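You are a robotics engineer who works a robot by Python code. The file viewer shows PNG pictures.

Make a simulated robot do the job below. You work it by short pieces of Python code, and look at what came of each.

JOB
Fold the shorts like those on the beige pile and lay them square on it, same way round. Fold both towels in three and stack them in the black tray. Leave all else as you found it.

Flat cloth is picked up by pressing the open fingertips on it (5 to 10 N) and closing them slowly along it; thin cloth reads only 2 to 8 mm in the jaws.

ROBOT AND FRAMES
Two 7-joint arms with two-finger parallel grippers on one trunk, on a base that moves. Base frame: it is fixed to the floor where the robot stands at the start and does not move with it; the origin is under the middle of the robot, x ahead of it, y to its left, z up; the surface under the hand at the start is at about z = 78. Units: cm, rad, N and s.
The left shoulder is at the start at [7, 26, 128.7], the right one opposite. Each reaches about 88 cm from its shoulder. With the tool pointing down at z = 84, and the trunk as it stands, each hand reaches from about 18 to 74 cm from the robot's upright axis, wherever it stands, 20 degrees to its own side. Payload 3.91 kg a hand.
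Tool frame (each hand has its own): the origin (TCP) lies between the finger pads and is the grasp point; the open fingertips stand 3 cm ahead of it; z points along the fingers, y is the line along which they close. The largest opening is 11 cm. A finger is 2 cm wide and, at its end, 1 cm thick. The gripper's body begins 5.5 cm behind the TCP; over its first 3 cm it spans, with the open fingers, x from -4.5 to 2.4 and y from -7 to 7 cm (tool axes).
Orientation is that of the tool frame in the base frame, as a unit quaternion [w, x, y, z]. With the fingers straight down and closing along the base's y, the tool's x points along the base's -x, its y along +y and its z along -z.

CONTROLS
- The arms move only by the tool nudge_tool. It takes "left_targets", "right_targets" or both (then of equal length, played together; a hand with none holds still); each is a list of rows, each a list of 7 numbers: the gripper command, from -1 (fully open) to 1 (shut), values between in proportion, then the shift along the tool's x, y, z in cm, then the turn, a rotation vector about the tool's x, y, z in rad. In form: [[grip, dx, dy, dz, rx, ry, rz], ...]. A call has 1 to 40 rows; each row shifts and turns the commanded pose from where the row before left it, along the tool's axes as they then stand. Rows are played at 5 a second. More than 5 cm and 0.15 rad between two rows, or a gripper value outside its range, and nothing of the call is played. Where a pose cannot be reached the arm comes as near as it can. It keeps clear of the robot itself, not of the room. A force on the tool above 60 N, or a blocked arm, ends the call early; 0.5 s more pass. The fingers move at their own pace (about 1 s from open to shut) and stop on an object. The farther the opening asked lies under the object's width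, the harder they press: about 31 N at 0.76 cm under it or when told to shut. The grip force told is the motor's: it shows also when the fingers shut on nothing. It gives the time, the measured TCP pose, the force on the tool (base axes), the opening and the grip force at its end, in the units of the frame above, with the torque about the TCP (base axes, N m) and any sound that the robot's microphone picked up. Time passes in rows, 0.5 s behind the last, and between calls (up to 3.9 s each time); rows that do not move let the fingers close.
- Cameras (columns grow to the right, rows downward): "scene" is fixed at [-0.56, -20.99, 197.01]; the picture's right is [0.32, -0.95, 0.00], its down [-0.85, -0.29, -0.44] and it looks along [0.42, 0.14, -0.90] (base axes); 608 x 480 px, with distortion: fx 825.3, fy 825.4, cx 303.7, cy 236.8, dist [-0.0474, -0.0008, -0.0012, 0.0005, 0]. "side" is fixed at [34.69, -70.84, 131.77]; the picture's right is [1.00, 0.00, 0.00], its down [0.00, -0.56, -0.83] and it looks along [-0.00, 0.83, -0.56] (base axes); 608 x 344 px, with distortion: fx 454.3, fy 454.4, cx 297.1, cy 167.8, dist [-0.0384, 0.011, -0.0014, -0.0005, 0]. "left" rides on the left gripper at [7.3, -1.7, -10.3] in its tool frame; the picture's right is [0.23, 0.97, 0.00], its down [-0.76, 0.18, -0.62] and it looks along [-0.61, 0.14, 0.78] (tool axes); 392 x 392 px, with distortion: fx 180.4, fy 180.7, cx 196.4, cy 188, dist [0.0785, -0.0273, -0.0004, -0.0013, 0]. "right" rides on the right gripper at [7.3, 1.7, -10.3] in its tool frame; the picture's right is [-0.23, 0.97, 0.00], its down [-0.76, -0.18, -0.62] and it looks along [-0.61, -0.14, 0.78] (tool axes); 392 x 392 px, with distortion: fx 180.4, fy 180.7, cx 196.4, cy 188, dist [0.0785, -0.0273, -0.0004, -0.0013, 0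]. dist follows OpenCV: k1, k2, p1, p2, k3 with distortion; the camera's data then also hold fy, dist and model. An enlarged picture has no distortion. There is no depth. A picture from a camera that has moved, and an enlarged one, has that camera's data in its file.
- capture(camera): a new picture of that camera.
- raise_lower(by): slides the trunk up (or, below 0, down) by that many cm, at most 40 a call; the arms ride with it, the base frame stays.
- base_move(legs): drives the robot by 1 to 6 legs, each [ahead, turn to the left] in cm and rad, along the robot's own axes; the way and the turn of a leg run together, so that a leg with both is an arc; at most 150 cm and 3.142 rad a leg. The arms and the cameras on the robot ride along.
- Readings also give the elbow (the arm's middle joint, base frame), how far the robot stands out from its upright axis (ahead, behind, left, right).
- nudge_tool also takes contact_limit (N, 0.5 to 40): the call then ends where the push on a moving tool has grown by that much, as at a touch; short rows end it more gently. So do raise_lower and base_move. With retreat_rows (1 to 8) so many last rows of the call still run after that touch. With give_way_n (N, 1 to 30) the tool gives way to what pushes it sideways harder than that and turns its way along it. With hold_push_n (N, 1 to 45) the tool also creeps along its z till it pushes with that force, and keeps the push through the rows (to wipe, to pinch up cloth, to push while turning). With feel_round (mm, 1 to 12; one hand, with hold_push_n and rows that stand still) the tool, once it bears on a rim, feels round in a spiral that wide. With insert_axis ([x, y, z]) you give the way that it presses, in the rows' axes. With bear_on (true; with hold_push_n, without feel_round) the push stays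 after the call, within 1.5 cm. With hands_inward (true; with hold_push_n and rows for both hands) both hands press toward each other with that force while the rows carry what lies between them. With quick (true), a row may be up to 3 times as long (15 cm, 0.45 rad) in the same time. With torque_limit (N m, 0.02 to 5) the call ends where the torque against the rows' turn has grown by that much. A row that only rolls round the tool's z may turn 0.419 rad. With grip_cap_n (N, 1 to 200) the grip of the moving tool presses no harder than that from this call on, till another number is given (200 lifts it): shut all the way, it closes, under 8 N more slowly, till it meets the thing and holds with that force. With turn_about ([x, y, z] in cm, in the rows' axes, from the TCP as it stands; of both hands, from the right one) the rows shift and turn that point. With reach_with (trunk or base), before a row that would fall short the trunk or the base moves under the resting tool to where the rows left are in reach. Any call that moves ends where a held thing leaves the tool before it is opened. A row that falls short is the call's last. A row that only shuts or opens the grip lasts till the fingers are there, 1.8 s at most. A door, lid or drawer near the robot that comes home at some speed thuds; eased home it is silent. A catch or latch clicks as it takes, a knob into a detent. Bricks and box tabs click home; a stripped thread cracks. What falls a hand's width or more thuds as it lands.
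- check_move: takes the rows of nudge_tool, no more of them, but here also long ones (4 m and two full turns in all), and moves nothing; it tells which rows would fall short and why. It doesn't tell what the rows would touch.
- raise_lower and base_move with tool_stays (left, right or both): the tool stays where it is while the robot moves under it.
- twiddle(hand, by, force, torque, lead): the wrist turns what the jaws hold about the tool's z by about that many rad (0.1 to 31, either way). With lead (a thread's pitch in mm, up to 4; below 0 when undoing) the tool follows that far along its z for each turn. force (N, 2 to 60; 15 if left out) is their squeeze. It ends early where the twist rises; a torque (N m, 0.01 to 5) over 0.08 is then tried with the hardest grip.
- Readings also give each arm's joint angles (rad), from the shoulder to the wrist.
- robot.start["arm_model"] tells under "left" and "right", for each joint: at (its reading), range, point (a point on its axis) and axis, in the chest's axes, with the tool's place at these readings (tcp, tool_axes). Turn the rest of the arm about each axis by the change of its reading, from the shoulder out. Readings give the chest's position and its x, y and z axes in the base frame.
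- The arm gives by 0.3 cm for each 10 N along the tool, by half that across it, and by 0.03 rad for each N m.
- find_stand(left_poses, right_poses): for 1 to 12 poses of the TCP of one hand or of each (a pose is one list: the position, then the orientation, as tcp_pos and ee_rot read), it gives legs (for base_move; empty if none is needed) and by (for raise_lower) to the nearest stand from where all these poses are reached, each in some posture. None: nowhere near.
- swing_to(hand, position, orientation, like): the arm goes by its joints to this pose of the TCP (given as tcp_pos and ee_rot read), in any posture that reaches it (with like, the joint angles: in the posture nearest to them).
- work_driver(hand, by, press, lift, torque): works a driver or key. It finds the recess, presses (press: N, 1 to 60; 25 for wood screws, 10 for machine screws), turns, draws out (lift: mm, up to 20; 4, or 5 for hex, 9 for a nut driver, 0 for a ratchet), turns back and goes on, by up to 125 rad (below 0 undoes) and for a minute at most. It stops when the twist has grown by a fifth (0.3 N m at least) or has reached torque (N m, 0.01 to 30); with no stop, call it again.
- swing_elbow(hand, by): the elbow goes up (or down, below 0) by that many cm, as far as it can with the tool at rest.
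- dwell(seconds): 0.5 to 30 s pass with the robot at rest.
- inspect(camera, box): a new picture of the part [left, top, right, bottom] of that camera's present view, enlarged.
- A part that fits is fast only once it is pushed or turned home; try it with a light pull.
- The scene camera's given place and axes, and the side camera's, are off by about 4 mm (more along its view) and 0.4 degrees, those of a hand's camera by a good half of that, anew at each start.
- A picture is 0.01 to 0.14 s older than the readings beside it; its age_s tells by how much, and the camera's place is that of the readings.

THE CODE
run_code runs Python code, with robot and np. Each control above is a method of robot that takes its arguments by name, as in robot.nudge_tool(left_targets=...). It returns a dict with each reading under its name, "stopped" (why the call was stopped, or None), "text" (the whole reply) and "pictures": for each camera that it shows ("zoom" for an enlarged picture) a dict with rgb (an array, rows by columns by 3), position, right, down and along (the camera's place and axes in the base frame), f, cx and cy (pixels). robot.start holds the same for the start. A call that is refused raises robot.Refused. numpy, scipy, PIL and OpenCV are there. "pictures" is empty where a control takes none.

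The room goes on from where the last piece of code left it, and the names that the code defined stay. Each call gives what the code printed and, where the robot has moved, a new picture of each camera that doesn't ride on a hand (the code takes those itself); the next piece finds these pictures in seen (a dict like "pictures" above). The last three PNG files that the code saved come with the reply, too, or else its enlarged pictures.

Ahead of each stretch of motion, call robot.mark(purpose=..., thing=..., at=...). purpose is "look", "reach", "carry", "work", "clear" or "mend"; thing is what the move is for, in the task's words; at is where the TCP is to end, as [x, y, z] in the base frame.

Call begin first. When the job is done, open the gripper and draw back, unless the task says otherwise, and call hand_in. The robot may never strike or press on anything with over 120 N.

Request:
begin()

```text
The code runs in /workdir/runs/start0.
time_s: 0.0
left_tcp_pos: [64.93, 11.22, 94.9]
left_ee_rot: [0.0, 0.0, 1.0, 0.0]
left_wrist_force: [0.0, 0.0, 0.0]
left_ft_torque: [0.0, 0.0, 0.0]
left_grip_width: 10.99
left_grasp_force: 0.0
left_joint angles: [0.808, -0.192, -0.127, 1.127, -0.105, -1.953, 0.325]
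left_elbow: [35.9, 18.4, 105.3]
right_tcp_pos: [37.49, -9.67, 104.22]
right_ee_rot: [0.0, 0.0, 1.0, -0.001]
right_wrist_force: [0.0, 0.0, 0.0]
right_ft_torque: [0.0, 0.0, 0.0]
right_grip_width: 10.99
right_grasp_force: 0.1
right_joint angles: [1.822, 0.223, -1.803, 2.271, -1.281, 0.077, -2.681]
right_elbow: [43.6, -31.4, 137.4]
trunk travel left (down, up): [-79.7, 14.3]
robot x, y, heading: [0.44, -0.06, 0.001]
stands out: [70.0, 28.0, 33.0, 39.0]
chest position: [0.03, -0.01, 128.67]
chest axes: [[1.0, 0.0, -0.0002], [0.0, 1.0, 0.0001], [0.0002, -0.0001, 1.0]]
at 0 s; pictures: scene, side
```

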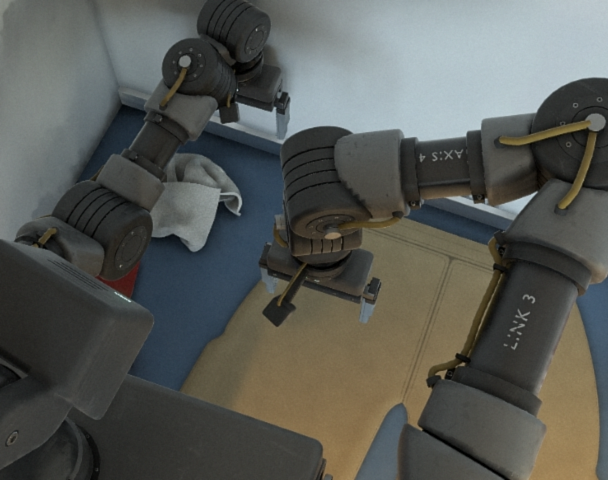

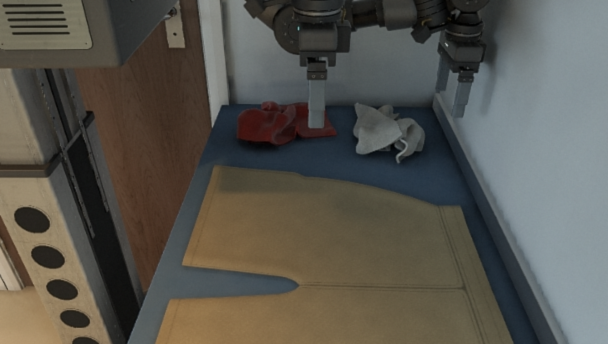

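```python
import numpy as np, cv2
from PIL import Image
print(robot.start.keys())
print(robot.start['text'] if 'text' in robot.start else '')
def save(p,name,scale=1):
    im=Image.fromarray(p['rgb'])
    if scale!=1: im=im.resize((int(im.width*scale),int(im.height*scale)),Image.LANCZOS)
    im.save(name)
P={}
for c in ['left','right','side','scene']:
    r=robot.capture(camera=c)
    P[c]=r['pictures'][c]
    print(c,{k:v for k,v in P[c].items() if k!='rgb'})
save(P['left'],'l.png',2);save(P['right'],'r.png',2);save(P['side'],'s.png',2)
print(robot.start['arm_model'])
```

```text
dict_keys(['stopped', 'text', 'time_s', 'left_tcp_pos', 'left_ee_rot', 'left_wrist_force', 'left_ft_torque', 'left_grip_width', 'left_grasp_force', 'left_joint angles', 'left_elbow', 'right_tcp_pos', 'right_ee_rot', 'right_wrist_force', 'right_ft_torque', 'right_grip_width', 'right_grasp_force', 'right_joint angles', 'right_elbow', 'trunk travel left (down, up)', 'robot x, y, heading', 'stands out', 'chest position', 'chest axes', 'pictures', 'arm_model'])
time_s: 0.0
left_tcp_pos: [64.93, 11.22, 94.9]
left_ee_rot: [0.0, 0.0, 1.0, 0.0]
left_wrist_force: [0.0, 0.0, 0.0]
left_ft_torque: [0.0, 0.0, 0.0]
left_grip_width: 10.99
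left_grasp_force: 0.0
left_joint angles: [0.808, -0.192, -0.127, 1.127, -0.105, -1.953, 0.325]
left_elbow: [35.9, 18.4, 105.3]
right_tcp_pos: [37.49, -9.67, 104.22]
right_ee_rot: [0.0, 0.0, 1.0, -0.001]
right_wrist_force: [0.0, 0.0, 0.0]
right_ft_torque: [0.0, 0.0, 0.0]
right_grip_width: 10.99
right_grasp_force: 0.1
right_joint angles: [1.822, 0.223, -1.803, 2.271, -1.281, 0.077, -2.681]
right_elbow: [43.6, -31.4, 137.4]
trunk travel left (down, up): [-79.7, 14.3]
robot x, y, heading: [0.44, -0.06, 0.001]
stands out: [70.0, 28.0, 33.0, 39.0]
chest position: [0.03, -0.01, 128.67]
chest axes: [[1.0, 0.0, -0.0002], [0.0, 1.0, 0.0001], [0.0002, -0.0001, 1.0]]
left {'position': array([ 57.71,   9.47, 105.28]), 'right': array([-0.2273,  0.9739, -0.0018]), 'down': array([0.7608, 0.1787, 0.6239]), 'along': array([ 0.6079,  0.1404, -0.7815]), 'f': 180.4, 'cx': 196.4, 'cy': 188.0, 'fy': 180.7, 'dist': array([ 0.0785, -0.0273, -0.0004, -0.0013,  0.    ]), 'model': 'radial', 'age_s': 0.094}
right {'position': array([ 30.26,  -8.02, 114.49]), 'right': array([ 0.2281,  0.9736, -0.0015]), 'down': array([ 0.7604, -0.1772,  0.6249]), 'along': array([ 0.6081, -0.1436, -0.7807]), 'f': 180.4, 'cx': 196.4, 'cy': 188.0, 'fy': 180.7, 'dist': array([ 0.0785, -0.0273, -0.0004, -0.0013,  0.    ]), 'model': 'radial', 'age_s': 0.082}
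side {'position': array([ 34.69, -70.84, 131.77]), 'right': array([1.    , 0.0023, 0.    ]), 'down': array([ 0.0013, -0.5594, -0.8289]), 'along': array([-0.0019,  0.8289, -0.5594]), 'f': 454.3, 'cx': 297.1, 'cy': 167.8, 'fy': 454.4, 'dist': array([-0.0384,  0.011 , -0.0014, -0.0005,  0.    ]), 'model': 'radial', 'age_s': 0.082}
scene {'position': array([ -0.56, -20.99, 197.01]), 'right': array([ 0.3244, -0.9459,  0.    ]), 'down': array([-0.8478, -0.2907, -0.4436]), 'along': array([ 0.4196,  0.1439, -0.8962]), 'f': 825.3, 'cx': 303.7, 'cy': 236.8, 'fy': 825.4, 'dist': array([-0.0474, -0.0008, -0.0012,  0.0005,  0.    ]), 'model': 'radial', 'age_s': 0.087}
{'left': {'at': [0.80774, -0.19234, -0.12689, 1.12696, -0.10507, -1.95285, 0.32428], 'range': [[-1.15192, 2.96706], [-0.40143, 2.56563], [-2.56563, 2.56563], [0.03491, 2.51327], [-1.46608, 1.46608], [-2.00713, 2.00713], [-3.00197, 3.00197]], 'point': [[6.97, 18.79, 0.01], [6.97, 26.02, 0.01], [15.03, 23.85, -7.69], [35.9, 18.41, -23.38], [58.06, 13.53, -17.64], [64.88, 11.24, -14.74], [64.88, 11.24, -20.24]], 'axis': [[0.0, -1.0, 0.0001], [0.6909, 0.0, 0.7229], [-0.7096, 0.1911, 0.6782], [-0.2244, -0.9737, 0.0396], [-0.354, 0.1193, 0.9276], [-0.3183, -0.948, 0.0004], [-0.0006, 0.0007, 1.0]], 'slides': [False, False, False, False, False, False, False], 'tcp': [64.89, 11.23, -33.74], 'tool_axes': [[-1.0, -0.0003, -0.0006], [-0.0003, 1.0, -0.0007], [0.0006, -0.0007, -1.0]]}, 'right': {'at': [1.82265, 0.2227, -1.8024, 2.27102, -1.28142, 0.07714, -2.68083], 'range': [[-1.15192, 2.96706], [-0.40143, 2.56563], [-2.56563, 2.56563], [0.03491, 2.51327], [-1.46608, 1.46608], [-2.00713, 2.00713], [-3.00197, 3.00197]], 'point': [[6.97, -18.77, 0.01], [6.97, -26.01, 0.01], [17.69, -28.51, 2.77], [43.53, -31.42, 8.69], [36.89, -9.9, 2.3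], [37.43, -9.64, -5.43], [37.44, -9.65, -10.93]], 'axis': [[0.0, -1.0, 0.0001], [0.2495, -0.0001, -0.9684], [0.9445, -0.2208, 0.2433], [-0.1938, 0.2238, 0.9552], [0.8932, 0.4429, 0.0774], [-0.4441, 0.896, -0.0013], [0.001, -0.001, -1.0]], 'slides': [False, False, False, False, False, False, False], 'tcp': [37.45, -9.66, -24.43], 'tool_axes': [[-1.0, 0.0005, -0.001], [0.0005, 1.0, -0.001], [0.001, -0.001, -1.0]]}}
at 0 s; pictures: l.png, r.png, s.png
```

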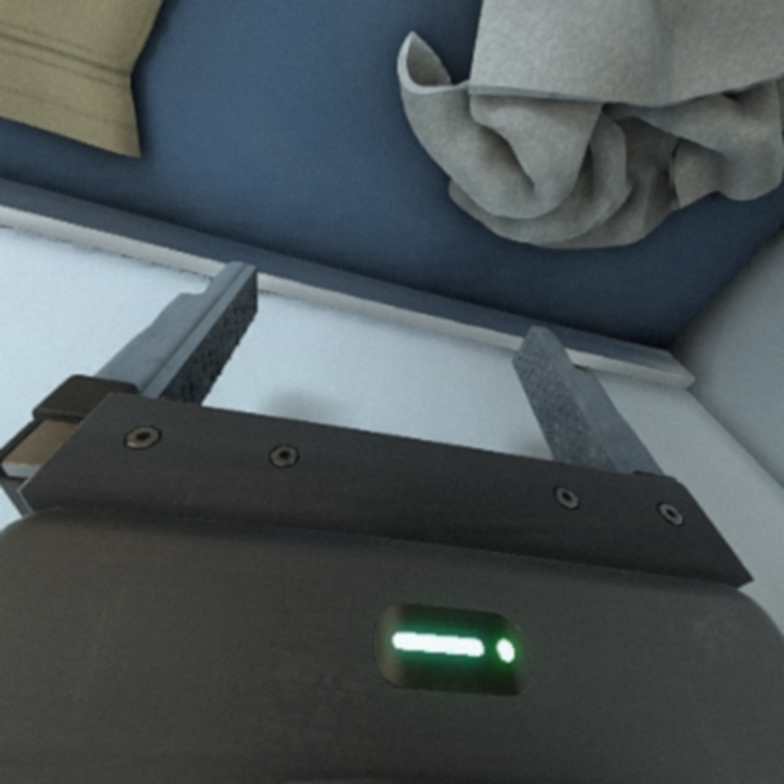

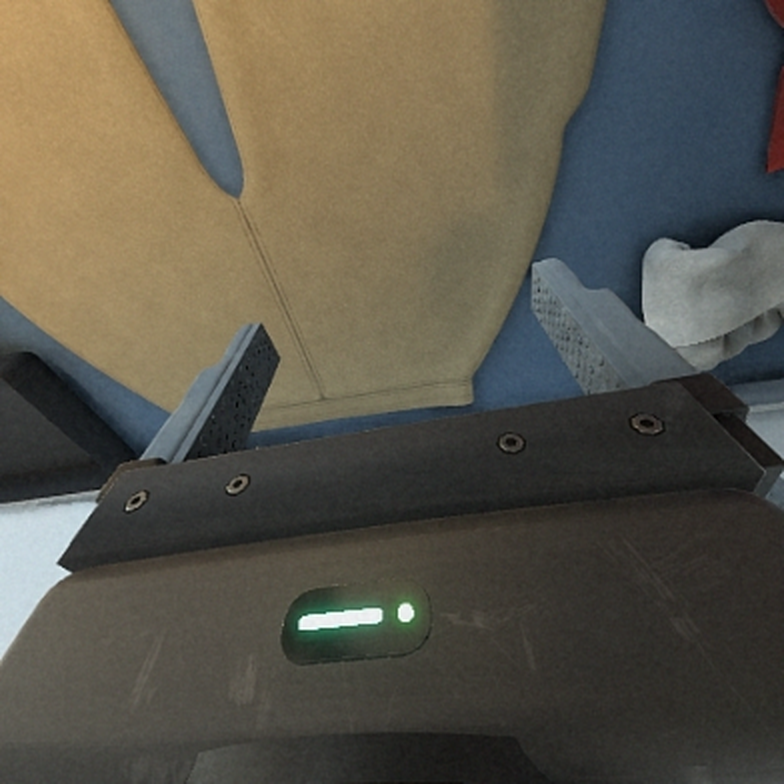

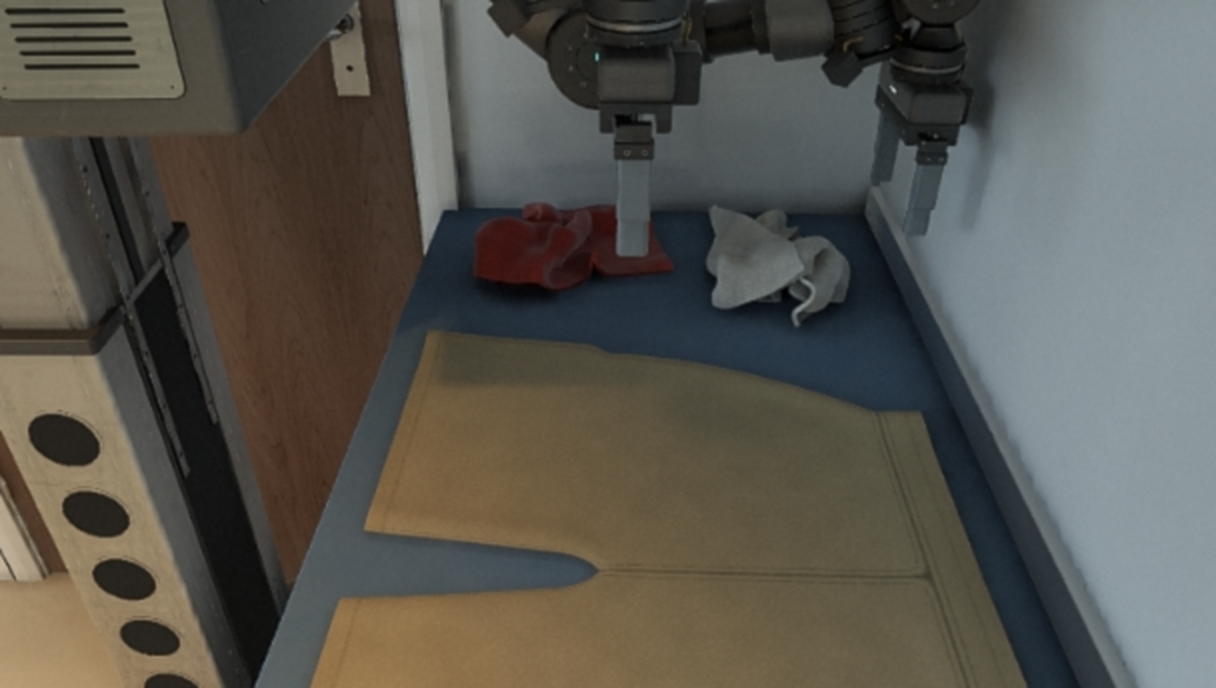

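```python
from scipy.spatial.transform import Rotation as Rot
def camK(p):
    return np.array([[p['f'],0,p['cx']],[0,p.get('fy',p['f']),p['cy']],[0,0,1.]]), np.array(p.get('dist',np.zeros(5)),float)
def camR(p): return np.array([p['right'],p['down'],p['along']],float)
def proj(p,X):
    X=np.asarray(X,float); sh=X.shape[:-1]; X=X.reshape(-1,3)
    c=(X-np.array(p['position']))@camR(p).T
    K,d=camK(p); z=np.where(c[:,2]>1e-3,c[:,2],np.nan)
    x=c[:,0]/z;y=c[:,1]/z;r2=x*x+y*y
    k=1+d[0]*r2+d[1]*r2*r2+d[4]*r2**3
    xd=x*k+2*d[2]*x*y+d[3]*(r2+2*x*x); yd=y*k+d[2]*(r2+2*y*y)+2*d[3]*x*y
    bad=r2>2.8
    uv=np.stack([K[0,0]*xd+K[0,2],K[1,1]*yd+K[1,2]],1); uv[bad]=np.nan
    return uv.reshape(sh+(2,))
def ray(p,uv):
    K,d=camK(p)
    n=cv2.undistortPointsIter(np.array(uv,float).reshape(-1,1,2),K,d,None,None,(3,100,1e-9)).reshape(-1,2)
    v=np.c_[n,np.ones(len(n))]@camR(p); return v/np.linalg.norm(v,axis=1,keepdims=True)
def onz(p,uv,z=78.):
    v=ray(p,uv);o=np.array(p['position']); return o+v*((z-o[2])/v[:,2])[:,None]
def tri(*obs):
    A=np.zeros((3,3));b=np.zeros(3);L=[]
    for p,uv in obs:
        v=ray(p,[uv])[0];o=np.array(p['position']);M=np.eye(3)-np.outer(v,v);A+=M;b+=M@o;L.append((M,o))
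    X=np.linalg.solve(A,b);return X,[round(float(np.linalg.norm(M@(X-o))),2) for M,o in L]
def ortho(p,xr=(5,85),yr=(-80,50),z=78.,s=8,grid=10,gain=1.0):
    # picture: up=+x, left=+y
    xs=np.arange(xr[1],xr[0],-1/s);ys=np.arange(yr[1],yr[0],-1/s)
    Y,X=np.meshgrid(ys,xs);uv=proj(p,np.stack([X,Y,np.full_like(X,z)],-1))
    uv=np.nan_to_num(uv,nan=-10).astype(np.float32)
    im=cv2.remap(p['rgb'],uv[...,0],uv[...,1],cv2.INTER_CUBIC)
    im=np.clip(im*float(gain),0,255).astype(np.uint8)
    if grid:
        ov=im.copy()
        for x in range(int(np.ceil(xr[0]/grid))*grid,int(xr[1])+1,grid):
            r=int((xr[1]-x)*s);cv2.line(ov,(0,r),(im.shape[1],r),(255,255,0),1)
        for y in range(int(np.ceil(yr[0]/grid))*grid,int(yr[1])+1,grid):
            c=int((yr[1]-y)*s);cv2.line(ov,(c,0),(c,im.shape[0]),(255,255,0),1)
        im=cv2.addWeighted(ov,.3,im,.7,0)
        for x in range(int(np.ceil(xr[0]/grid))*grid,int(xr[1])+1,grid):
            r=int((xr[1]-x)*s);cv2.putText(im,str(x),(2,r-2),0,.45,(255,255,0),1)
        for y in range(int(np.ceil(yr[0]/grid))*grid,int(yr[1])+1,grid):
            c=int((yr[1]-y)*s);cv2.putText(im,str(y),(c+2,12),0,.45,(255,255,0),1)
    return im
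def sv(im,name): Image.fromarray(im).save(name)
sv(ortho(P['side'],gain=1.4),'o1.png');sv(ortho(P['scene'],gain=1.4),'o2.png');sv(ortho(P['right'],yr=(-100,30),gain=1.2),'o3.png')
```

```text
at 0 s; pictures: o1.png, o2.png, o3.png
```

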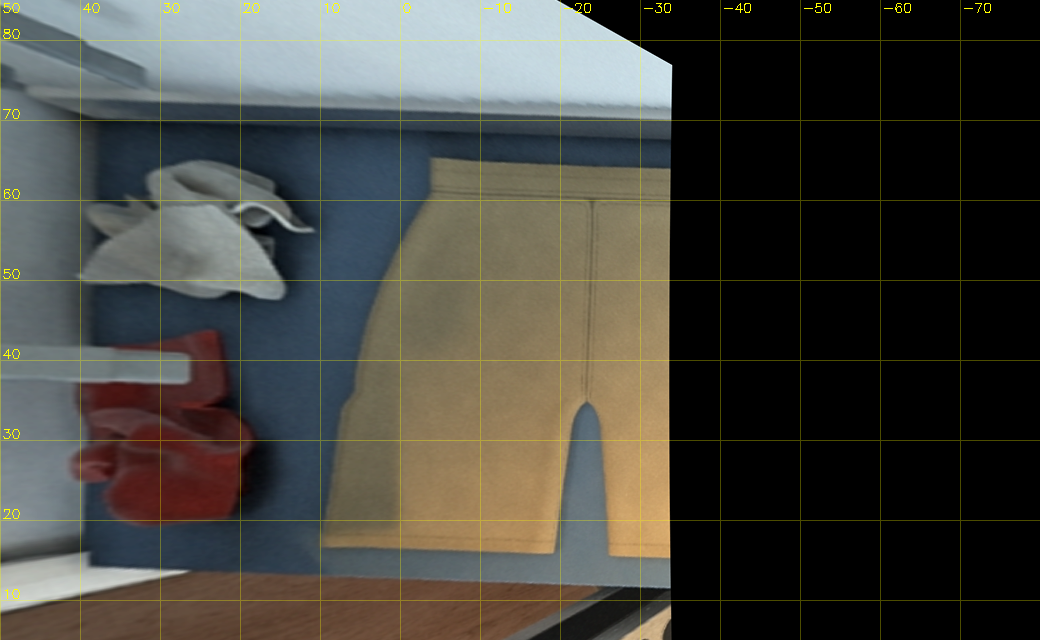

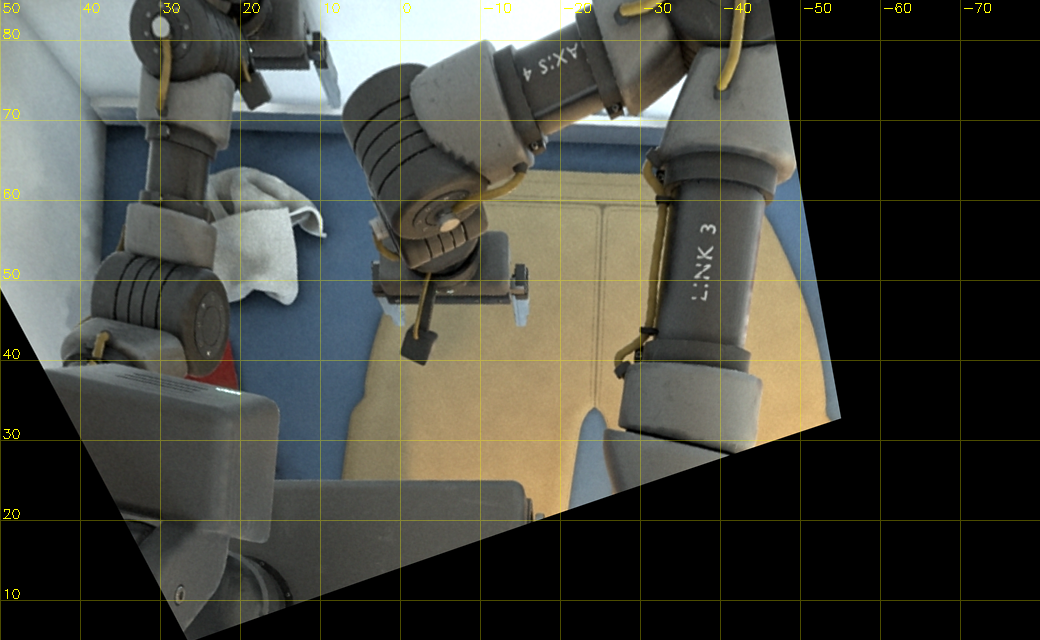

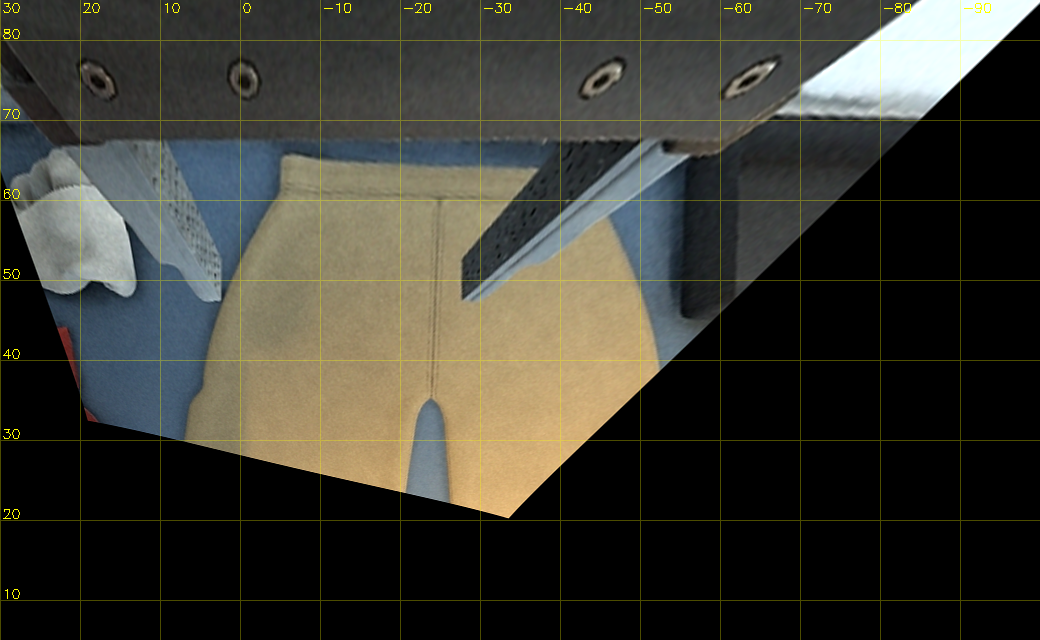

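```python
from scipy.spatial.transform import Slerp
from scipy.interpolate import PchipInterpolator, CubicSpline
S=dict(robot.start)
def upd(r):
    for k,v in r.items():
        if k not in('pictures',): S[k]=v
    return r
def q2R(q): return Rot.from_quat([q[1],q[2],q[3],q[0]])
def R2q(R):
    q=R.as_quat(); return [float(q[3]),float(q[0]),float(q[1]),float(q[2])]
def pose(h): return np.array(S[h+'_tcp_pos'],float), q2R(S[h+'_ee_rot'])
R0=q2R([0,0,1,0])
def ori(yaw=0,pitch=0,roll=0):
    # yaw about base z (deg); pitch>0: fingers point towards the hand's own +x(ahead); roll>0 fingers point to own left
    return Rot.from_euler('z',yaw,degrees=True)*Rot.from_euler('y',-pitch,degrees=True)*Rot.from_euler('x',roll,degrees=True)*R0
def lean(R,dirxy,deg):
    # lean so that the fingers point towards dirxy by deg
    d=np.array([dirxy[0],dirxy[1],0.]);d/=np.linalg.norm(d)
    ax=np.cross([0,0,-1.],d); return Rot.from_rotvec(ax*np.radians(deg))*R
G={'left':-1.,'right':-1.}
def gw(w): return float(np.clip(1-2*w/11.,-1,1))
def rows_from(p,R,poses):
    rows=[]
    for (pp,RR,g) in poses:
        d=R.inv().apply(np.array(pp)-p); rv=(R.inv()*RR).as_rotvec()
        rows.append([float(g)]+[float(x) for x in d]+[float(x) for x in rv]); p=np.array(pp,float);R=RR
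    return rows
def dense(h,wps,N=400,start=None):
    p,R=start if start is not None else pose(h)
    ps=[p];Rs=[R];gs=[G[h]]
    for w in wps:
        ps.append(np.array(w[0],float) if w[0] is not None else ps[-1]);Rs.append(w[1] if len(w)>1 and w[1] is not None else Rs[-1]);gs.append(w[2] if len(w)>2 and w[2] is not None else gs[-1])
    return np.array(ps),Rs,np.array(gs)
def plan(W,v=3.5,w=0.12,ease=True,nmin=2,start={}):
    D={h:dense(h,W[h],start=start.get(h)) for h in W}
    K=len(next(iter(D.values()))[0]); seg=np.zeros(K-1)
    for h,(ps,Rs,gs) in D.items():
        assert len(ps)==K
        for i in range(K-1):
            seg[i]=max(seg[i],np.linalg.norm(ps[i+1]-ps[i])/v,(Rs[i].inv()*Rs[i+1]).magnitude()/w,1e-2)
    t=np.r_[0,np.cumsum(seg)];u=np.linspace(0,t[-1],600);cost=np.zeros(599);F={}
    for h,(ps,Rs,gs) in D.items():
        fp=PchipInterpolator(t,ps) ;fr=Slerp(t,Rot.concatenate(Rs));F[h]=(fp,fr,gs)
        pp=fp(u);rr=fr(u)
        cost=np.maximum(cost,np.maximum(np.linalg.norm(np.diff(pp,axis=0),axis=1)/v,(rr[:-1].inv()*rr[1:]).magnitude()/w))
    c=np.r_[0,np.cumsum(cost+1e-9)];T=c[-1]
    n=max(nmin,int(np.ceil(T+(2 if ease else 0))))
    sp=np.ones(n)
    if ease and n>=4: sp[0]=sp[-1]=.35;sp[1]=sp[-2]=.7 if n>4 else 1
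    cs=np.cumsum(sp)/sp.sum()*T; uu=np.clip(np.interp(cs,c,u),0,t[-1])
    out={};PO={}
    for h,(fp,fr,gs) in F.items():
        po=[(fp(x),fr(x),np.interp(x,t,gs)) for x in uu];PO[h]=po
        out[h]=rows_from(D[h][0][0],D[h][1][0],po)
    return out,PO
def brief(r=None):
    if r is not None and r.get('stopped'): print('STOPPED:',r['stopped'])
    for h in('left','right'):
        R=q2R(S[h+'_ee_rot'])
        print(h,S[h+'_tcp_pos'],'z',np.round(R.apply([0,0,1]),2),'y',np.round(R.apply([0,1,0]),2),'F',S[h+'_wrist_force'],'w',S[h+'_grip_width'],'gf',S[h+'_grasp_force'],'elb',S[h+'_elbow'],'q',S[h+'_joint angles'])
    print('t',S['time_s'],'chest',S['chest position'],'base',S['robot x, y, heading'])
    if r is not None:
        for l in r['text'].split('\n'):
            if not any(l.startswith(k) for k in('left_','right_','time_s','trunk travel','robot x','stands out','chest ')): print('  >',l)
def chk(left=None,right=None,start={},**kw):
    W={h:x for h,x in(('left',left),('right',right)) if x}
    rows,_=plan(W,**kw)
    n=len(next(iter(rows.values())))
    if n>40:
        rows,_=plan(W,v=kw.get('v',3.5)*n/36,w=kw.get('w',.12)*n/36)
    r=robot.check_move(**{h+'_targets':rows[h] for h in rows}); print(n,'rows:',r['text']); return r
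def go(left=None,right=None,v=3.5,w=0.12,ease=True,nmin=2,hold=0,quiet=False,start={},**kw):
    W={h:x for h,x in(('left',left),('right',right)) if x}
    rows,PO=plan(W,v,w,ease,nmin,start)
    for h in rows: rows[h]+= [[rows[h][-1][0],0,0,0,0,0,0]]*hold
    n=len(next(iter(rows.values())))
    for i in range(0,n,40):
        r=upd(robot.nudge_tool(**{h+'_targets':rows[h][i:i+40] for h in rows},**kw))
        for h in rows: G[h]=rows[h][min(i+40,n)-1][0]
        if r['stopped']: break
    if not quiet or r['stopped']: brief(r)
    return r
def cap(c):
    P[c]=robot.capture(camera=c)['pictures'][c]; return P[c]
chk(right=[([30,-58,112],ori(-15))])
chk(right=[([30,-62,110],ori(-20,-5))])
```

```text
17 rows: right hand would fall short: row 7, 8, 9, 10, 11, 12, 13, 14, 15, 16, 17 (row 7: joint 3, 4 at its end (1 is at the shoulder); short by 3.3 cm and 0.035 rad; another posture of the arm reaches the last pose; with reach_with the robot looks for a place from which the rows are in reach)
18 rows: right hand would fall short: row 8, 9, 10, 11, 12, 13, 14, 15, 16, 17, 18 (row 8: joint 4, 7 at its end (1 is at the shoulder); short by 1.2 cm and 0.0 rad; another posture of the arm reaches the last pose; with reach_with the robot looks for a place from which the rows are in reach)
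at 0 s; pictures: scene, side
```

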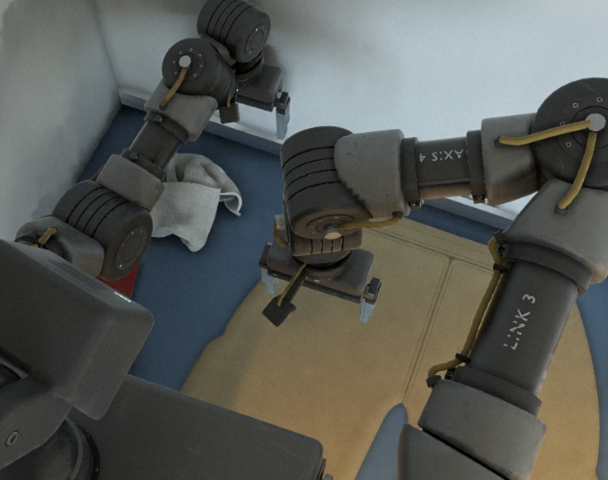

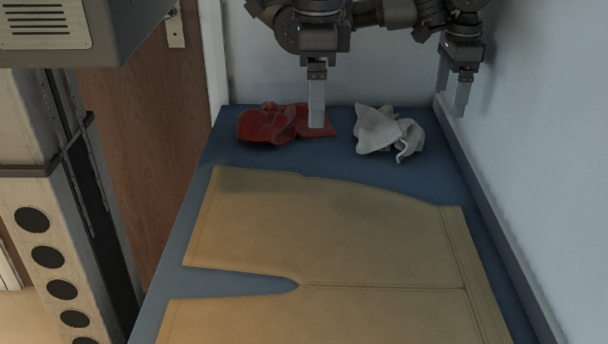

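```python
from scipy.optimize import least_squares
AM=robot.start['arm_model']
def _rot(a,t):
    K=np.array([[0,-a[2],a[1]],[a[2],0,-a[0]],[-a[1],a[0],0]]);return np.eye(3)+np.sin(t)*K+(1-np.cos(t))*K@K
MM={h:dict(at=np.array(m['at']),rg=np.array(m['range']),pt=np.array(m['point']),ax=np.array(m['axis'])/np.linalg.norm(m['axis'],axis=1,keepdims=True),tcp=np.array(m['tcp']),T=np.array(m['tool_axes']).T) for h,m in AM.items()}
def chest(): return np.array(S['chest position']),np.array(S['chest axes']).T
def fk(h,q,ch=None,jac=False):
    m=MM[h];c,C=ch if ch is not None else chest();R=C.copy();t=c.copy();pts=[];axs=[]
    for i in range(7):
        pts.append(R@m['pt'][i]+t);axs.append(R@m['ax'][i])
        Ri=_rot(m['ax'][i],q[i]-m['at'][i]);t=R@(m['pt'][i]-Ri@m['pt'][i])+t;R=R@Ri
    p=R@m['tcp']+t;T=R@m['T'];pts=np.array(pts)
    if jac:
        axs=np.array(axs);return p,T,pts,np.vstack([np.cross(axs,p-pts).T,axs.T*20])
    return p,T,pts
def ik(h,p,R,q0,ch=None,it=80,mar=0.03,center=0.0):
    m=MM[h];q=np.clip(np.array(q0,float),m['rg'][:,0]+mar,m['rg'][:,1]-mar);Rm=R.as_matrix();lo=m['rg'][:,0]+mar;hi=m['rg'][:,1]-mar
    for k in range(it):
        pp,T,pts,J=fk(h,q,ch,True);e=np.r_[np.array(p)-pp,20*Rot.from_matrix(Rm@T.T).as_rotvec()]
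        if np.linalg.norm(e)<.03 and (center==0 or k>3): break
        free=np.ones(7,bool)
        for _ in range(4):
            Jf=J*free;Ji=Jf.T@np.linalg.inv(Jf@Jf.T+1.0*np.eye(6));dq=Ji@e
            if center:
                g=-( (q-(lo+hi)/2)/((hi-lo)/2))**5*center*free;dq+=(np.eye(7)-Ji@Jf)@g*free
            bad=((q<=lo+1e-6)&(dq<0))|((q>=hi-1e-6)&(dq>0))
            if not (bad&free).any():break
            free&=~bad
        s=np.abs(dq).max()
        if s>.3:dq*=.3/s
        q=np.clip(q+dq,lo,hi)
    pp,T,pts=fk(h,q,ch);e=np.r_[np.array(p)-pp,20*Rot.from_matrix(Rm@T.T).as_rotvec()]
    return q,float(np.linalg.norm(e)),pts
def margin(h,q): rg=MM[h]['rg'];return float(np.minimum(q-rg[:,0],rg[:,1]-q).min())
def iks(h,p,R,n=30,ch=None,seed=0):
    rng=np.random.default_rng(seed);rg=MM[h]['rg'];out=[]
    for i in range(n):
        q,e,pts=ik(h,p,R,rng.uniform(rg[:,0],rg[:,1]),ch)
        if e<.2: out.append((q,pts))
    return sorted(out,key=lambda a:-margin(h,a[0]))
np.set_printoptions(precision=2,suppress=True,linewidth=170)
for h in MM: print(fk(h,S[h+'_joint angles'])[0])
for p,R in [([30,-58,110],ori(-15)),([35,-50,105],ori(0)),([20,-50,81],ori(0)),([60,-42,81],ori(0))]:
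    print(p)
    for q,pts in iks('right',p,R)[:8]: print('  ',q,round(margin('right',q),2),pts[3])
for tgt in [([38,-55,108],ori(0)),([38,-50,108],ori(20)),([40,-52,106],ori(0,0,-15)),([35,-50,104],ori(10,0,-15))]:
    chk(right=[tgt])
```

```text
[64.92 11.24 94.93]
[ 37.46  -9.68 104.2 ]
[30, -58, 110]
   [2.39 0.32 2.   2.12 0.59 0.34 2.54] 0.4 [ 31.97 -40.42 153.39]
   [ 0.17  2.   -0.37  2.09 -1.21  0.28  2.29] 0.26 [  7.31 -60.93 143.59]
   [1.95 0.22 1.6  2.09 1.28 0.26 2.63] 0.18 [ 40.69 -37.35 142.01]
   [-0.3   2.53 -0.73  2.12 -0.23  0.36  2.42] 0.04 [ 18.09 -49.57 156.31]
   [ 0.31  1.86 -0.33  2.08 -1.44  0.24  2.27] 0.03 [  6.79 -62.6  138.83]
   [1.85 0.22 1.51 2.08 1.44 0.24 2.65] 0.03 [ 41.75 -37.44 138.84]
   [ 0.31  1.86 -0.33  2.08 -1.44  0.24  2.27] 0.03 [  6.79 -62.6  138.83]
   [-0.32  2.54 -0.74  2.12 -0.21  0.36  2.43] 0.03 [ 18.44 -49.29 156.4 ]
[35, -50, 105]
   [-0.44  1.97  0.18  2.19 -1.13  0.13  2.34] 0.33 [ 16.17 -60.71 141.08]
   [-0.42  2.2  -0.11  2.2  -0.77  0.16  2.37] 0.32 [ 18.8  -56.72 147.64]
   [-0.45  1.94  0.23  2.19 -1.18  0.13  2.34] 0.29 [ 15.95 -61.09 140.14]
   [-0.46  1.93  0.24  2.18 -1.19  0.13  2.33] 0.28 [ 15.91 -61.17 139.9 ]
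   [1.86 0.   1.78 2.18 1.24 0.12 2.54] 0.23 [ 43.43 -29.17 138.86]
   [2.33 0.25 2.34 2.2  0.42 0.17 2.47] 0.23 [ 34.64 -37.61 151.98]
   [-0.51  1.88  0.35  2.18 -1.27  0.12  2.33] 0.2 [ 15.61 -61.76 138.16]
   [-0.62  1.82  0.53  2.18 -1.37  0.11  2.32] 0.09 [ 15.38 -62.34 135.88]
[20, -50, 81]
   [-0.14  1.5  -0.8   2.11 -0.73 -0.49  1.91] 0.41 [  8.45 -63.62 123.63]
   [-0.67  1.17  0.11  2.08 -1.19 -0.55  1.82] 0.27 [  0.54 -61.03 115.49]
   [-0.65  1.11  0.17  2.08 -1.28 -0.57  1.8 ] 0.19 [ -0.43 -60.15 113.82]
   [-0.64  1.09  0.19  2.08 -1.31 -0.58  1.8 ] 0.16 [ -0.73 -59.82 113.21]
   [ 1.15  0.23  2.15  2.08  1.36 -0.59  2.34] 0.11 [ 39.32 -37.3  112.26]
   [-0.62  1.03  0.24  2.07 -1.39 -0.59  1.79] 0.08 [ -1.42 -58.88 111.64]
   [ 1.44  0.5   2.49  2.1   0.84 -0.5   2.25] 0.08 [ 38.74 -45.7  121.87]
   [ 2.83  1.65  2.53  2.1  -0.75 -0.49  1.9 ] 0.04 [  7.93 -63.58 123.27]
[60, -42, 81]
   [ 0.7   0.13  0.09  0.89  0.94 -1.62 -1.1 ] 0.39 [ 33.48 -31.35 102.  ]
   [ 0.72  0.29  0.29  0.8  -1.11 -1.55  0.7 ] 0.35 [ 32.85 -37.73 103.46]
   [ 1.15 -0.01  1.39  0.64  1.32 -0.38 -2.11] 0.15 [ 41.81 -28.64 113.76]
   [ 1.07  0.54 -1.1   0.63 -1.32 -0.4   1.51] 0.15 [ 37.42 -43.04 113.64]
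   [ 1.46  0.5  -2.44  0.98 -0.7   0.37  2.27] 0.12 [ 40.74 -42.35 122.63]
   [ 1.46  0.07  2.44  0.96  0.75  0.35 -2.81] 0.12 [ 44.11 -30.67 122.14]
   [ 1.49  0.48 -2.54  1.   -0.62  0.4   2.34] 0.03 [ 41.06 -41.89 123.28]
   [ 1.48  0.09  2.54  0.99  0.67  0.38 -2.89] 0.03 [ 44.15 -31.28 122.91]
15 rows: right hand would fall short: row 6, 7, 8, 9, 10, 11, 12, 13, 14, 15 (row 6: joint 5, 7 at its end (1 is at the shoulder); short by 1.3 cm and 0.0 rad; another posture of the arm reaches the last pose; with reach_with the robot looks for a place from which the rows are in reach)
14 rows: right hand would fall short: row 5, 6, 7, 8, 9, 10, 11, 12, 13, 14 (row 5: joint 5, 7 at its end (1 is at the shoulder); short by 0.8 cm and 0.017 rad; another posture of the arm reaches the last pose; with reach_with the robot looks for a place from which the rows are in reach)
15 rows: right hand would fall short: row 7, 8, 9, 10, 11, 12, 13, 14, 15 (row 7: joint 5, 7 at its end (1 is at the shoulder); short by 2.0 cm and 0.017 rad; another posture of the arm reaches the last pose; with reach_with the robot looks for a place from which the rows are in reach)
14 rows: right hand would fall short: row 7, 8, 9, 10, 11, 12, 13, 14 (row 7: joint 4, 5, 7 at its end (1 is at the shoulder); short by 1.4 cm and 0.017 rad; another posture of the arm reaches the last pose; with reach_with the robot looks for a place from which the rows are in reach)
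at 0 s; pictures: scene, side
```

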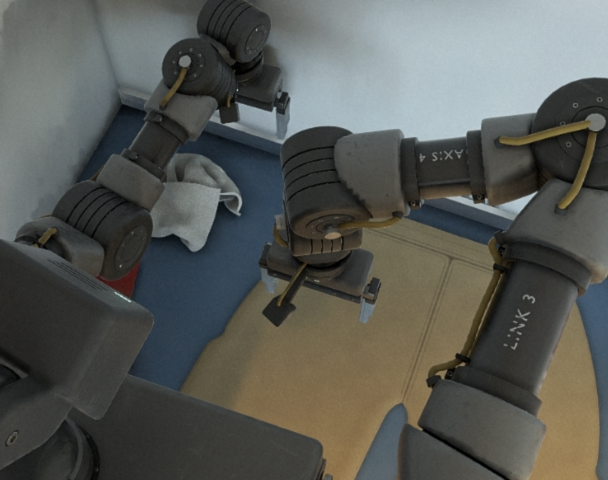

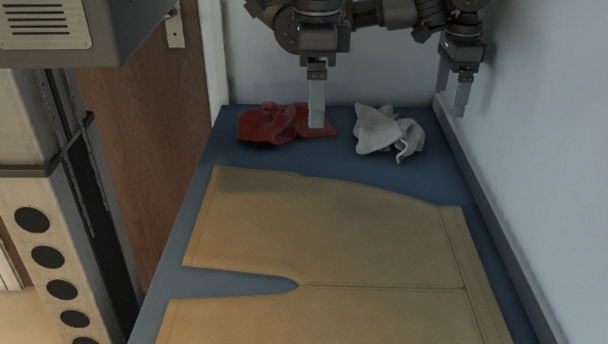

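```python
for tgt in [([38,-55,108],ori(-90)),([36,-58,106],ori(-90,10)),([40,-60,108],ori(-90,10))]:
    chk(right=[tgt])
    for q,pts in iks('right',*tgt)[:6]: print('  ',q,round(margin('right',q),2),pts[3])
```

```text
16 rows: every row is in reach
   [ 2.15  0.16  2.02  1.99  0.86  0.32 -2.13] 0.53 [ 38.7  -34.67 147.69]
   [-0.38  2.24 -0.16  1.99 -0.78  0.33 -2.5 ] 0.33 [ 18.44 -56.02 148.94]
   [-0.41  1.97  0.2   1.96 -1.21  0.25 -2.58] 0.25 [ 15.86 -60.61 141.57]
   [-0.41  1.96  0.22  1.96 -1.23  0.25 -2.59] 0.23 [ 15.81 -60.76 141.2 ]
   [ 2.51  0.42  2.47  2.01  0.12  0.39 -2.3 ] 0.09 [ 28.95 -43.35 154.35]
   [-0.56  1.85  0.51  1.94 -1.43  0.2  -2.62] 0.04 [ 15.52 -62.01 137.24]
16 rows: right hand would fall short: row 14, 15, 16 (row 14: joint 3, 5 at its end (1 is at the shoulder); short by 0.8 cm and 0.017 rad; another posture of the arm reaches the last pose; with reach_with the robot looks for a place from which the rows are in reach)
   [ 2.05  0.13  1.98  2.05  0.8   0.12 -2.18] 0.46 [ 40.51 -33.79 144.73]
   [-0.38  2.07 -0.02  2.03 -1.08  0.08 -2.53] 0.39 [ 16.59 -59.31 144.2 ]
   [-0.42  2.25 -0.21  2.05 -0.79  0.13 -2.48] 0.31 [ 19.24 -55.81 148.78]
   [-0.42  1.92  0.2   2.02 -1.31  0.04 -2.57] 0.16 [ 15.24 -61.4  139.71]
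   [-0.42  1.91  0.21  2.02 -1.32  0.03 -2.57] 0.14 [ 15.19 -61.48 139.49]
   [ 2.43  0.4   2.44  2.07  0.07  0.17 -2.32] 0.13 [ 30.93 -42.72 152.96]
17 rows: every row is in reach
   [ 2.03  0.13  1.93  1.88  0.88  0.24 -2.05] 0.53 [ 40.78 -33.65 144.23]
   [-0.48  2.13  0.07  1.86 -1.07  0.19 -2.62] 0.39 [ 19.04 -58.06 145.1 ]
   [-0.48  2.24 -0.08  1.88 -0.89  0.23 -2.57] 0.33 [ 20.38 -55.89 147.9 ]
   [-0.52  2.03  0.23  1.84 -1.23  0.14 -2.65] 0.23 [ 18.19 -59.65 142.29]
   [ 2.44  0.41  2.48  1.91  0.03  0.33 -2.3 ] 0.09 [ 30.87 -42.76 152.99]
   [ 1.69  0.08  1.51  1.82  1.43  0.07 -1.92] 0.04 [ 44.14 -32.24 133.44]
at 0 s; pictures: scene, side
```

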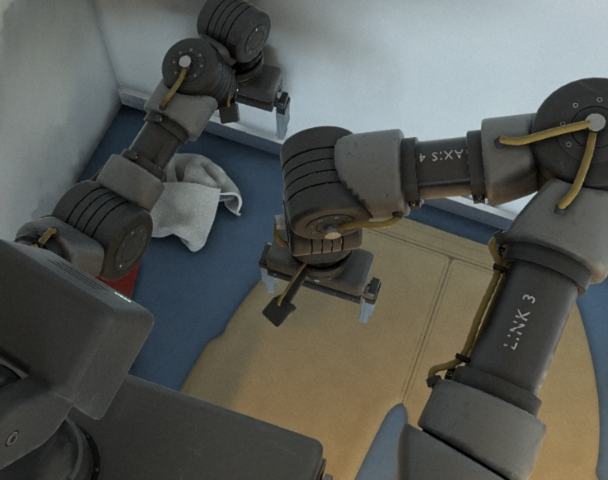

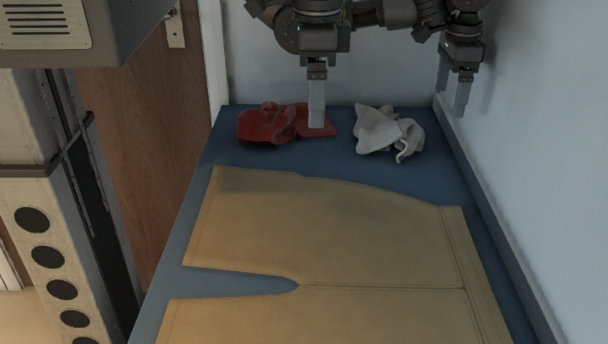

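```python
robot.mark(purpose='look',thing='beige pile and black tray',at=[38,-55,108])
go(right=[([38,-55,108],ori(-90))])
cap('right');save(P['right'],'r.png',2);sv(ortho(P['right'],xr=(0,80),yr=(-130,-30),s=10,gain=1.2),'o3.png')
PA={'r1':P['right']}
```

```text
left [64.94, 11.18, 94.9] z [ 0.  0. -1.] y [0. 1. 0.] F [-0.2, 0.4, 0.2] w 10.99 gf 0.0 elb [36.0, 18.4, 105.2] q [0.81, -0.192, -0.126, 1.127, -0.105, -1.955, 0.325]
right [38.02, -55.01, 107.92] z [-0.  0. -1.] y [ 1.  0. -0.] F [0.1, 0.0, -0.1] w 10.99 gf 0.1 elb [15.6, -62.2, 136.4] q [2.536, 1.312, -2.553, 1.934, -1.464, 0.188, -2.623]
t 4.0 chest [-0.0, -0.04, 128.57] base [0.44, -0.06, 0.001]
  > right joints allow a turn about the tool's z of: [5.585, -0.349]
at 4 s; pictures: scene, side, r.png, o3.png
```

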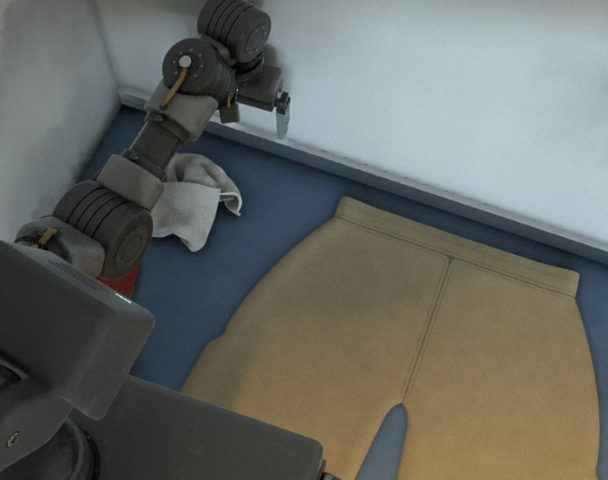

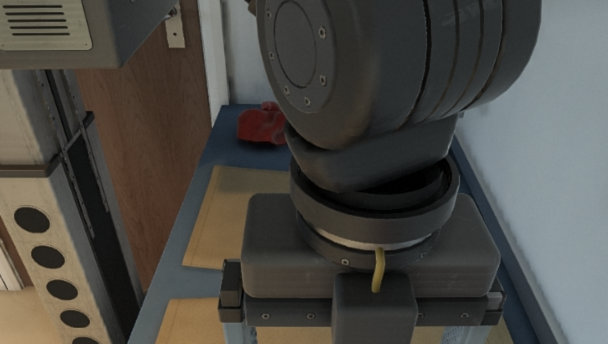

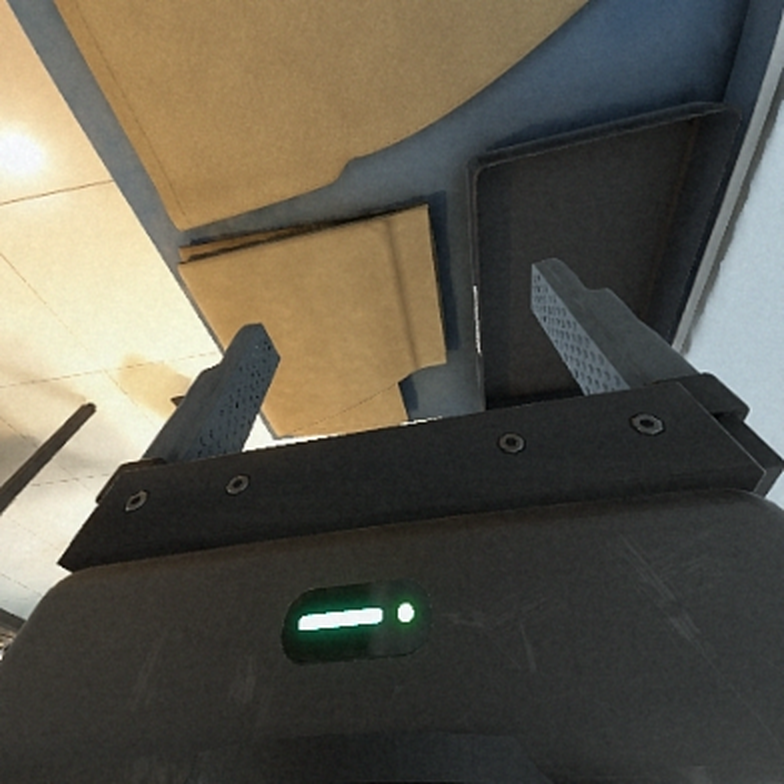

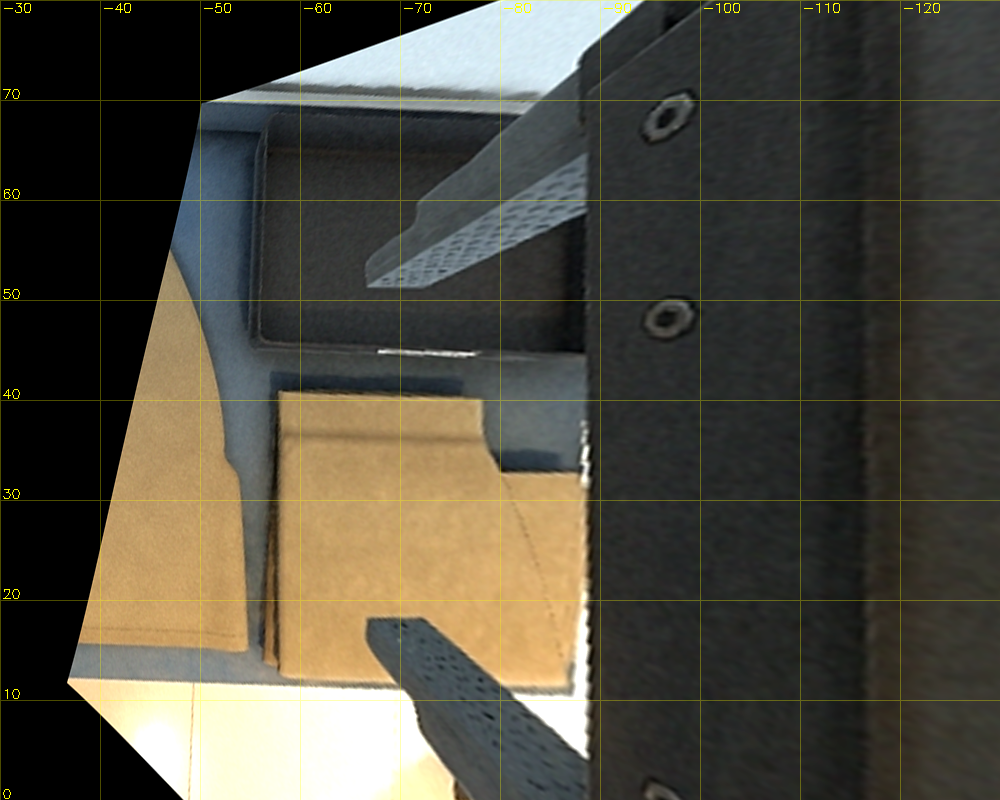

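```python
z=robot.inspect(camera='right',box=[80,85,240,245])['pictures']['zoom'];print(z['rgb'].shape,{k:v for k,v in z.items() if k!='rgb'})
save(z,'z1.png',2 if z['rgb'].shape[0]<600 else 1);PA['z1']=z
z2=robot.inspect(camera='right',box=[80,95,160,150])['pictures']['zoom'];save(z2,'z2.png',2 if z2['rgb'].shape[1]<600 else 1);PA['z2']=z2
z3=robot.inspect(camera='right',box=[150,90,240,220])['pictures']['zoom'];save(z3,'z3.png',2 if z3['rgb'].shape[0]<600 else 1);PA['z3']=z3
P['scene']=seen['scene'];PA['scene0']=seen['scene'];PA['side0']=P['side']
```

```text
(392, 392, 3) {'position': array([ 39.81, -47.78, 118.19]), 'right': array([ 0.97, -0.23, -0.  ]), 'down': array([-0.18, -0.76,  0.62]), 'along': array([-0.14, -0.61, -0.78]), 'f': 451.5, 'cx': 283.1, 'cy': 250.9, 'age_s': 0.083}
at 4 s; pictures: z1.png, z2.png, z3.png
```

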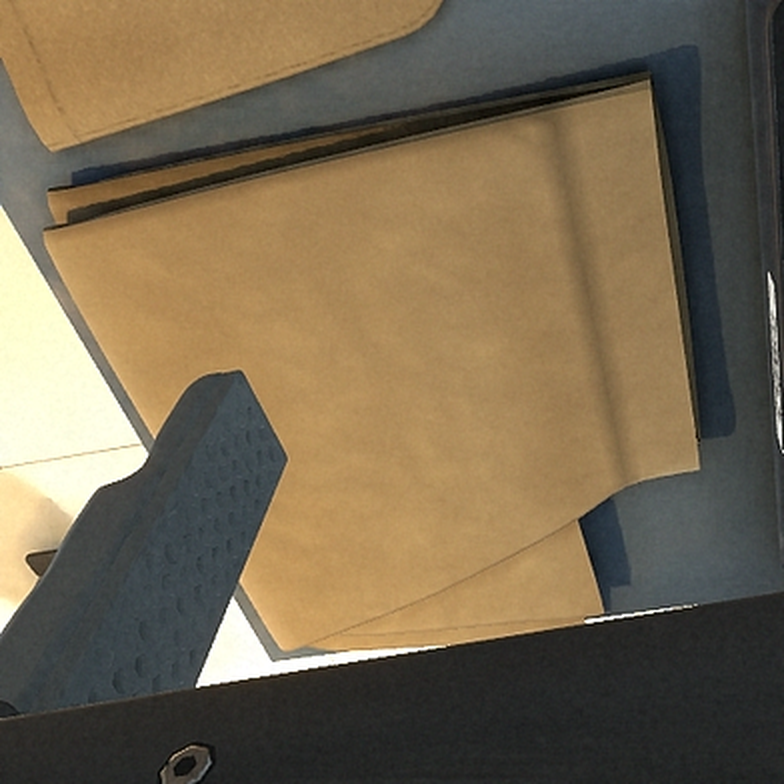

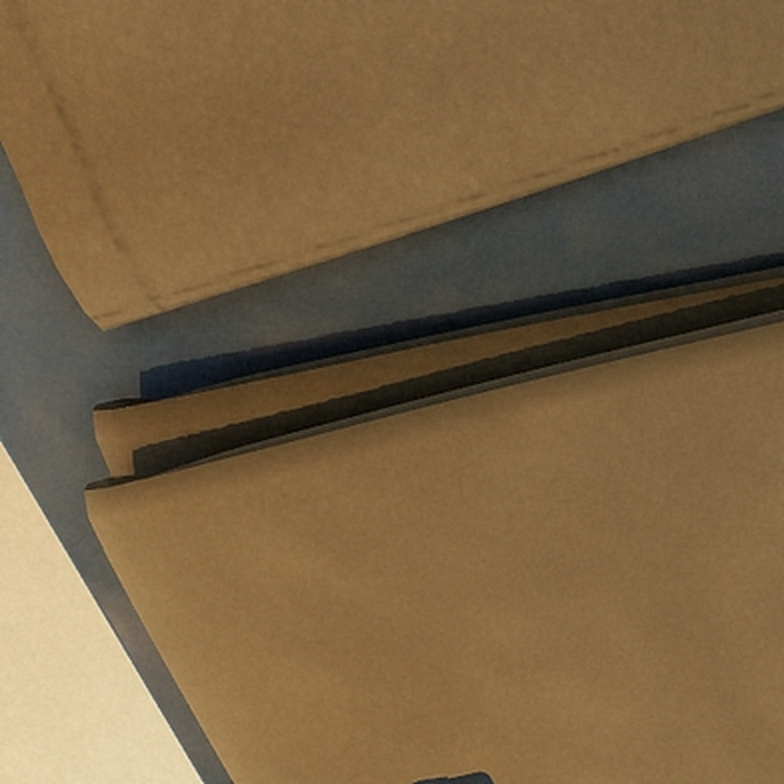

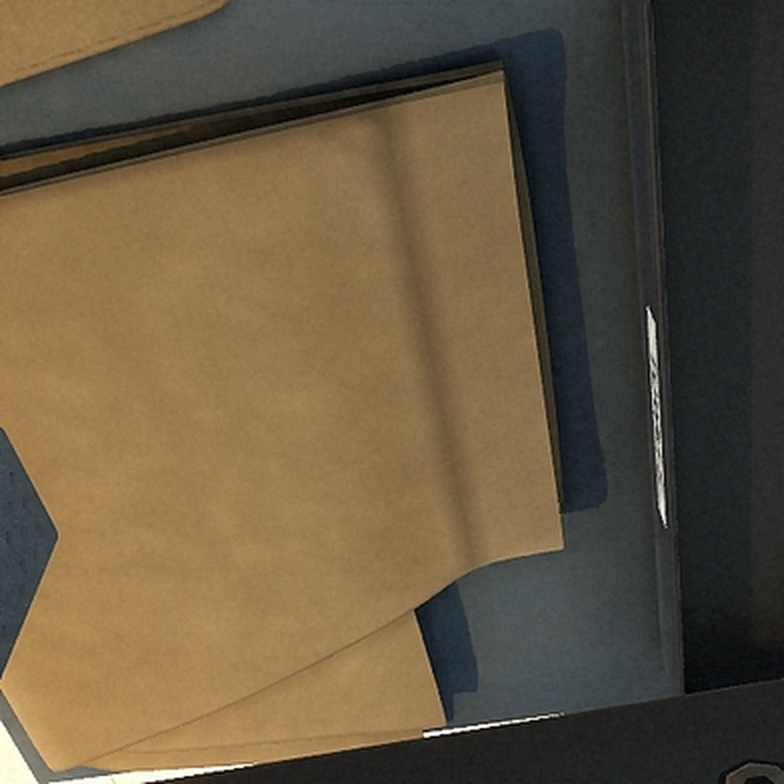

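```python
sv(ortho(PA['r1'],xr=(-120,40),yr=(-220,0),z=0,s=4,grid=20,gain=.9),'o1.png')
z=robot.inspect(camera='right',box=[0,130,130,330])['pictures']['zoom'];save(z,'z1.png',2)
z=robot.inspect(camera='side',box=[0,0,230,344])['pictures']['zoom'];save(z,'z2.png',2)
print(S['stands out'])
def pl(h,p,R): return [float(x) for x in p]+R2q(R)
r=robot.find_stand(left_poses=[pl('l',[13,-59,83],ori(-90)),pl('l',[37,-26,81],ori(-90))],right_poses=[pl('r',[13,-85,83],ori(0)),pl('r',[37,-52,81],ori(0))]);print(r['text'])
r=robot.find_stand(left_poses=[pl('l',[20,7,81],ori(0)),pl('l',[18,-52,81],ori(0))],right_poses=[pl('r',[60,-6,81],ori(0)),pl('r',[60,-42,81],ori(0))]);print(r['text'])
r=robot.find_stand(right_poses=[pl('l',[20,7,81],ori(0)),pl('l',[18,-52,81],ori(0))],left_poses=[pl('r',[60,-6,81],ori(0)),pl('r',[60,-42,81],ori(0))]);print(r['text'])
```

```text
[70.0, 28.0, 33.0, 70.0]
legs: [[0.0, 1.429], [-53.03, 0.0], [0.0, -1.429]]
by: 0.0
legs: None
by: None
legs: None
by: None
at 4 s; pictures: scene, side, o1.png, z1.png, z2.png
```

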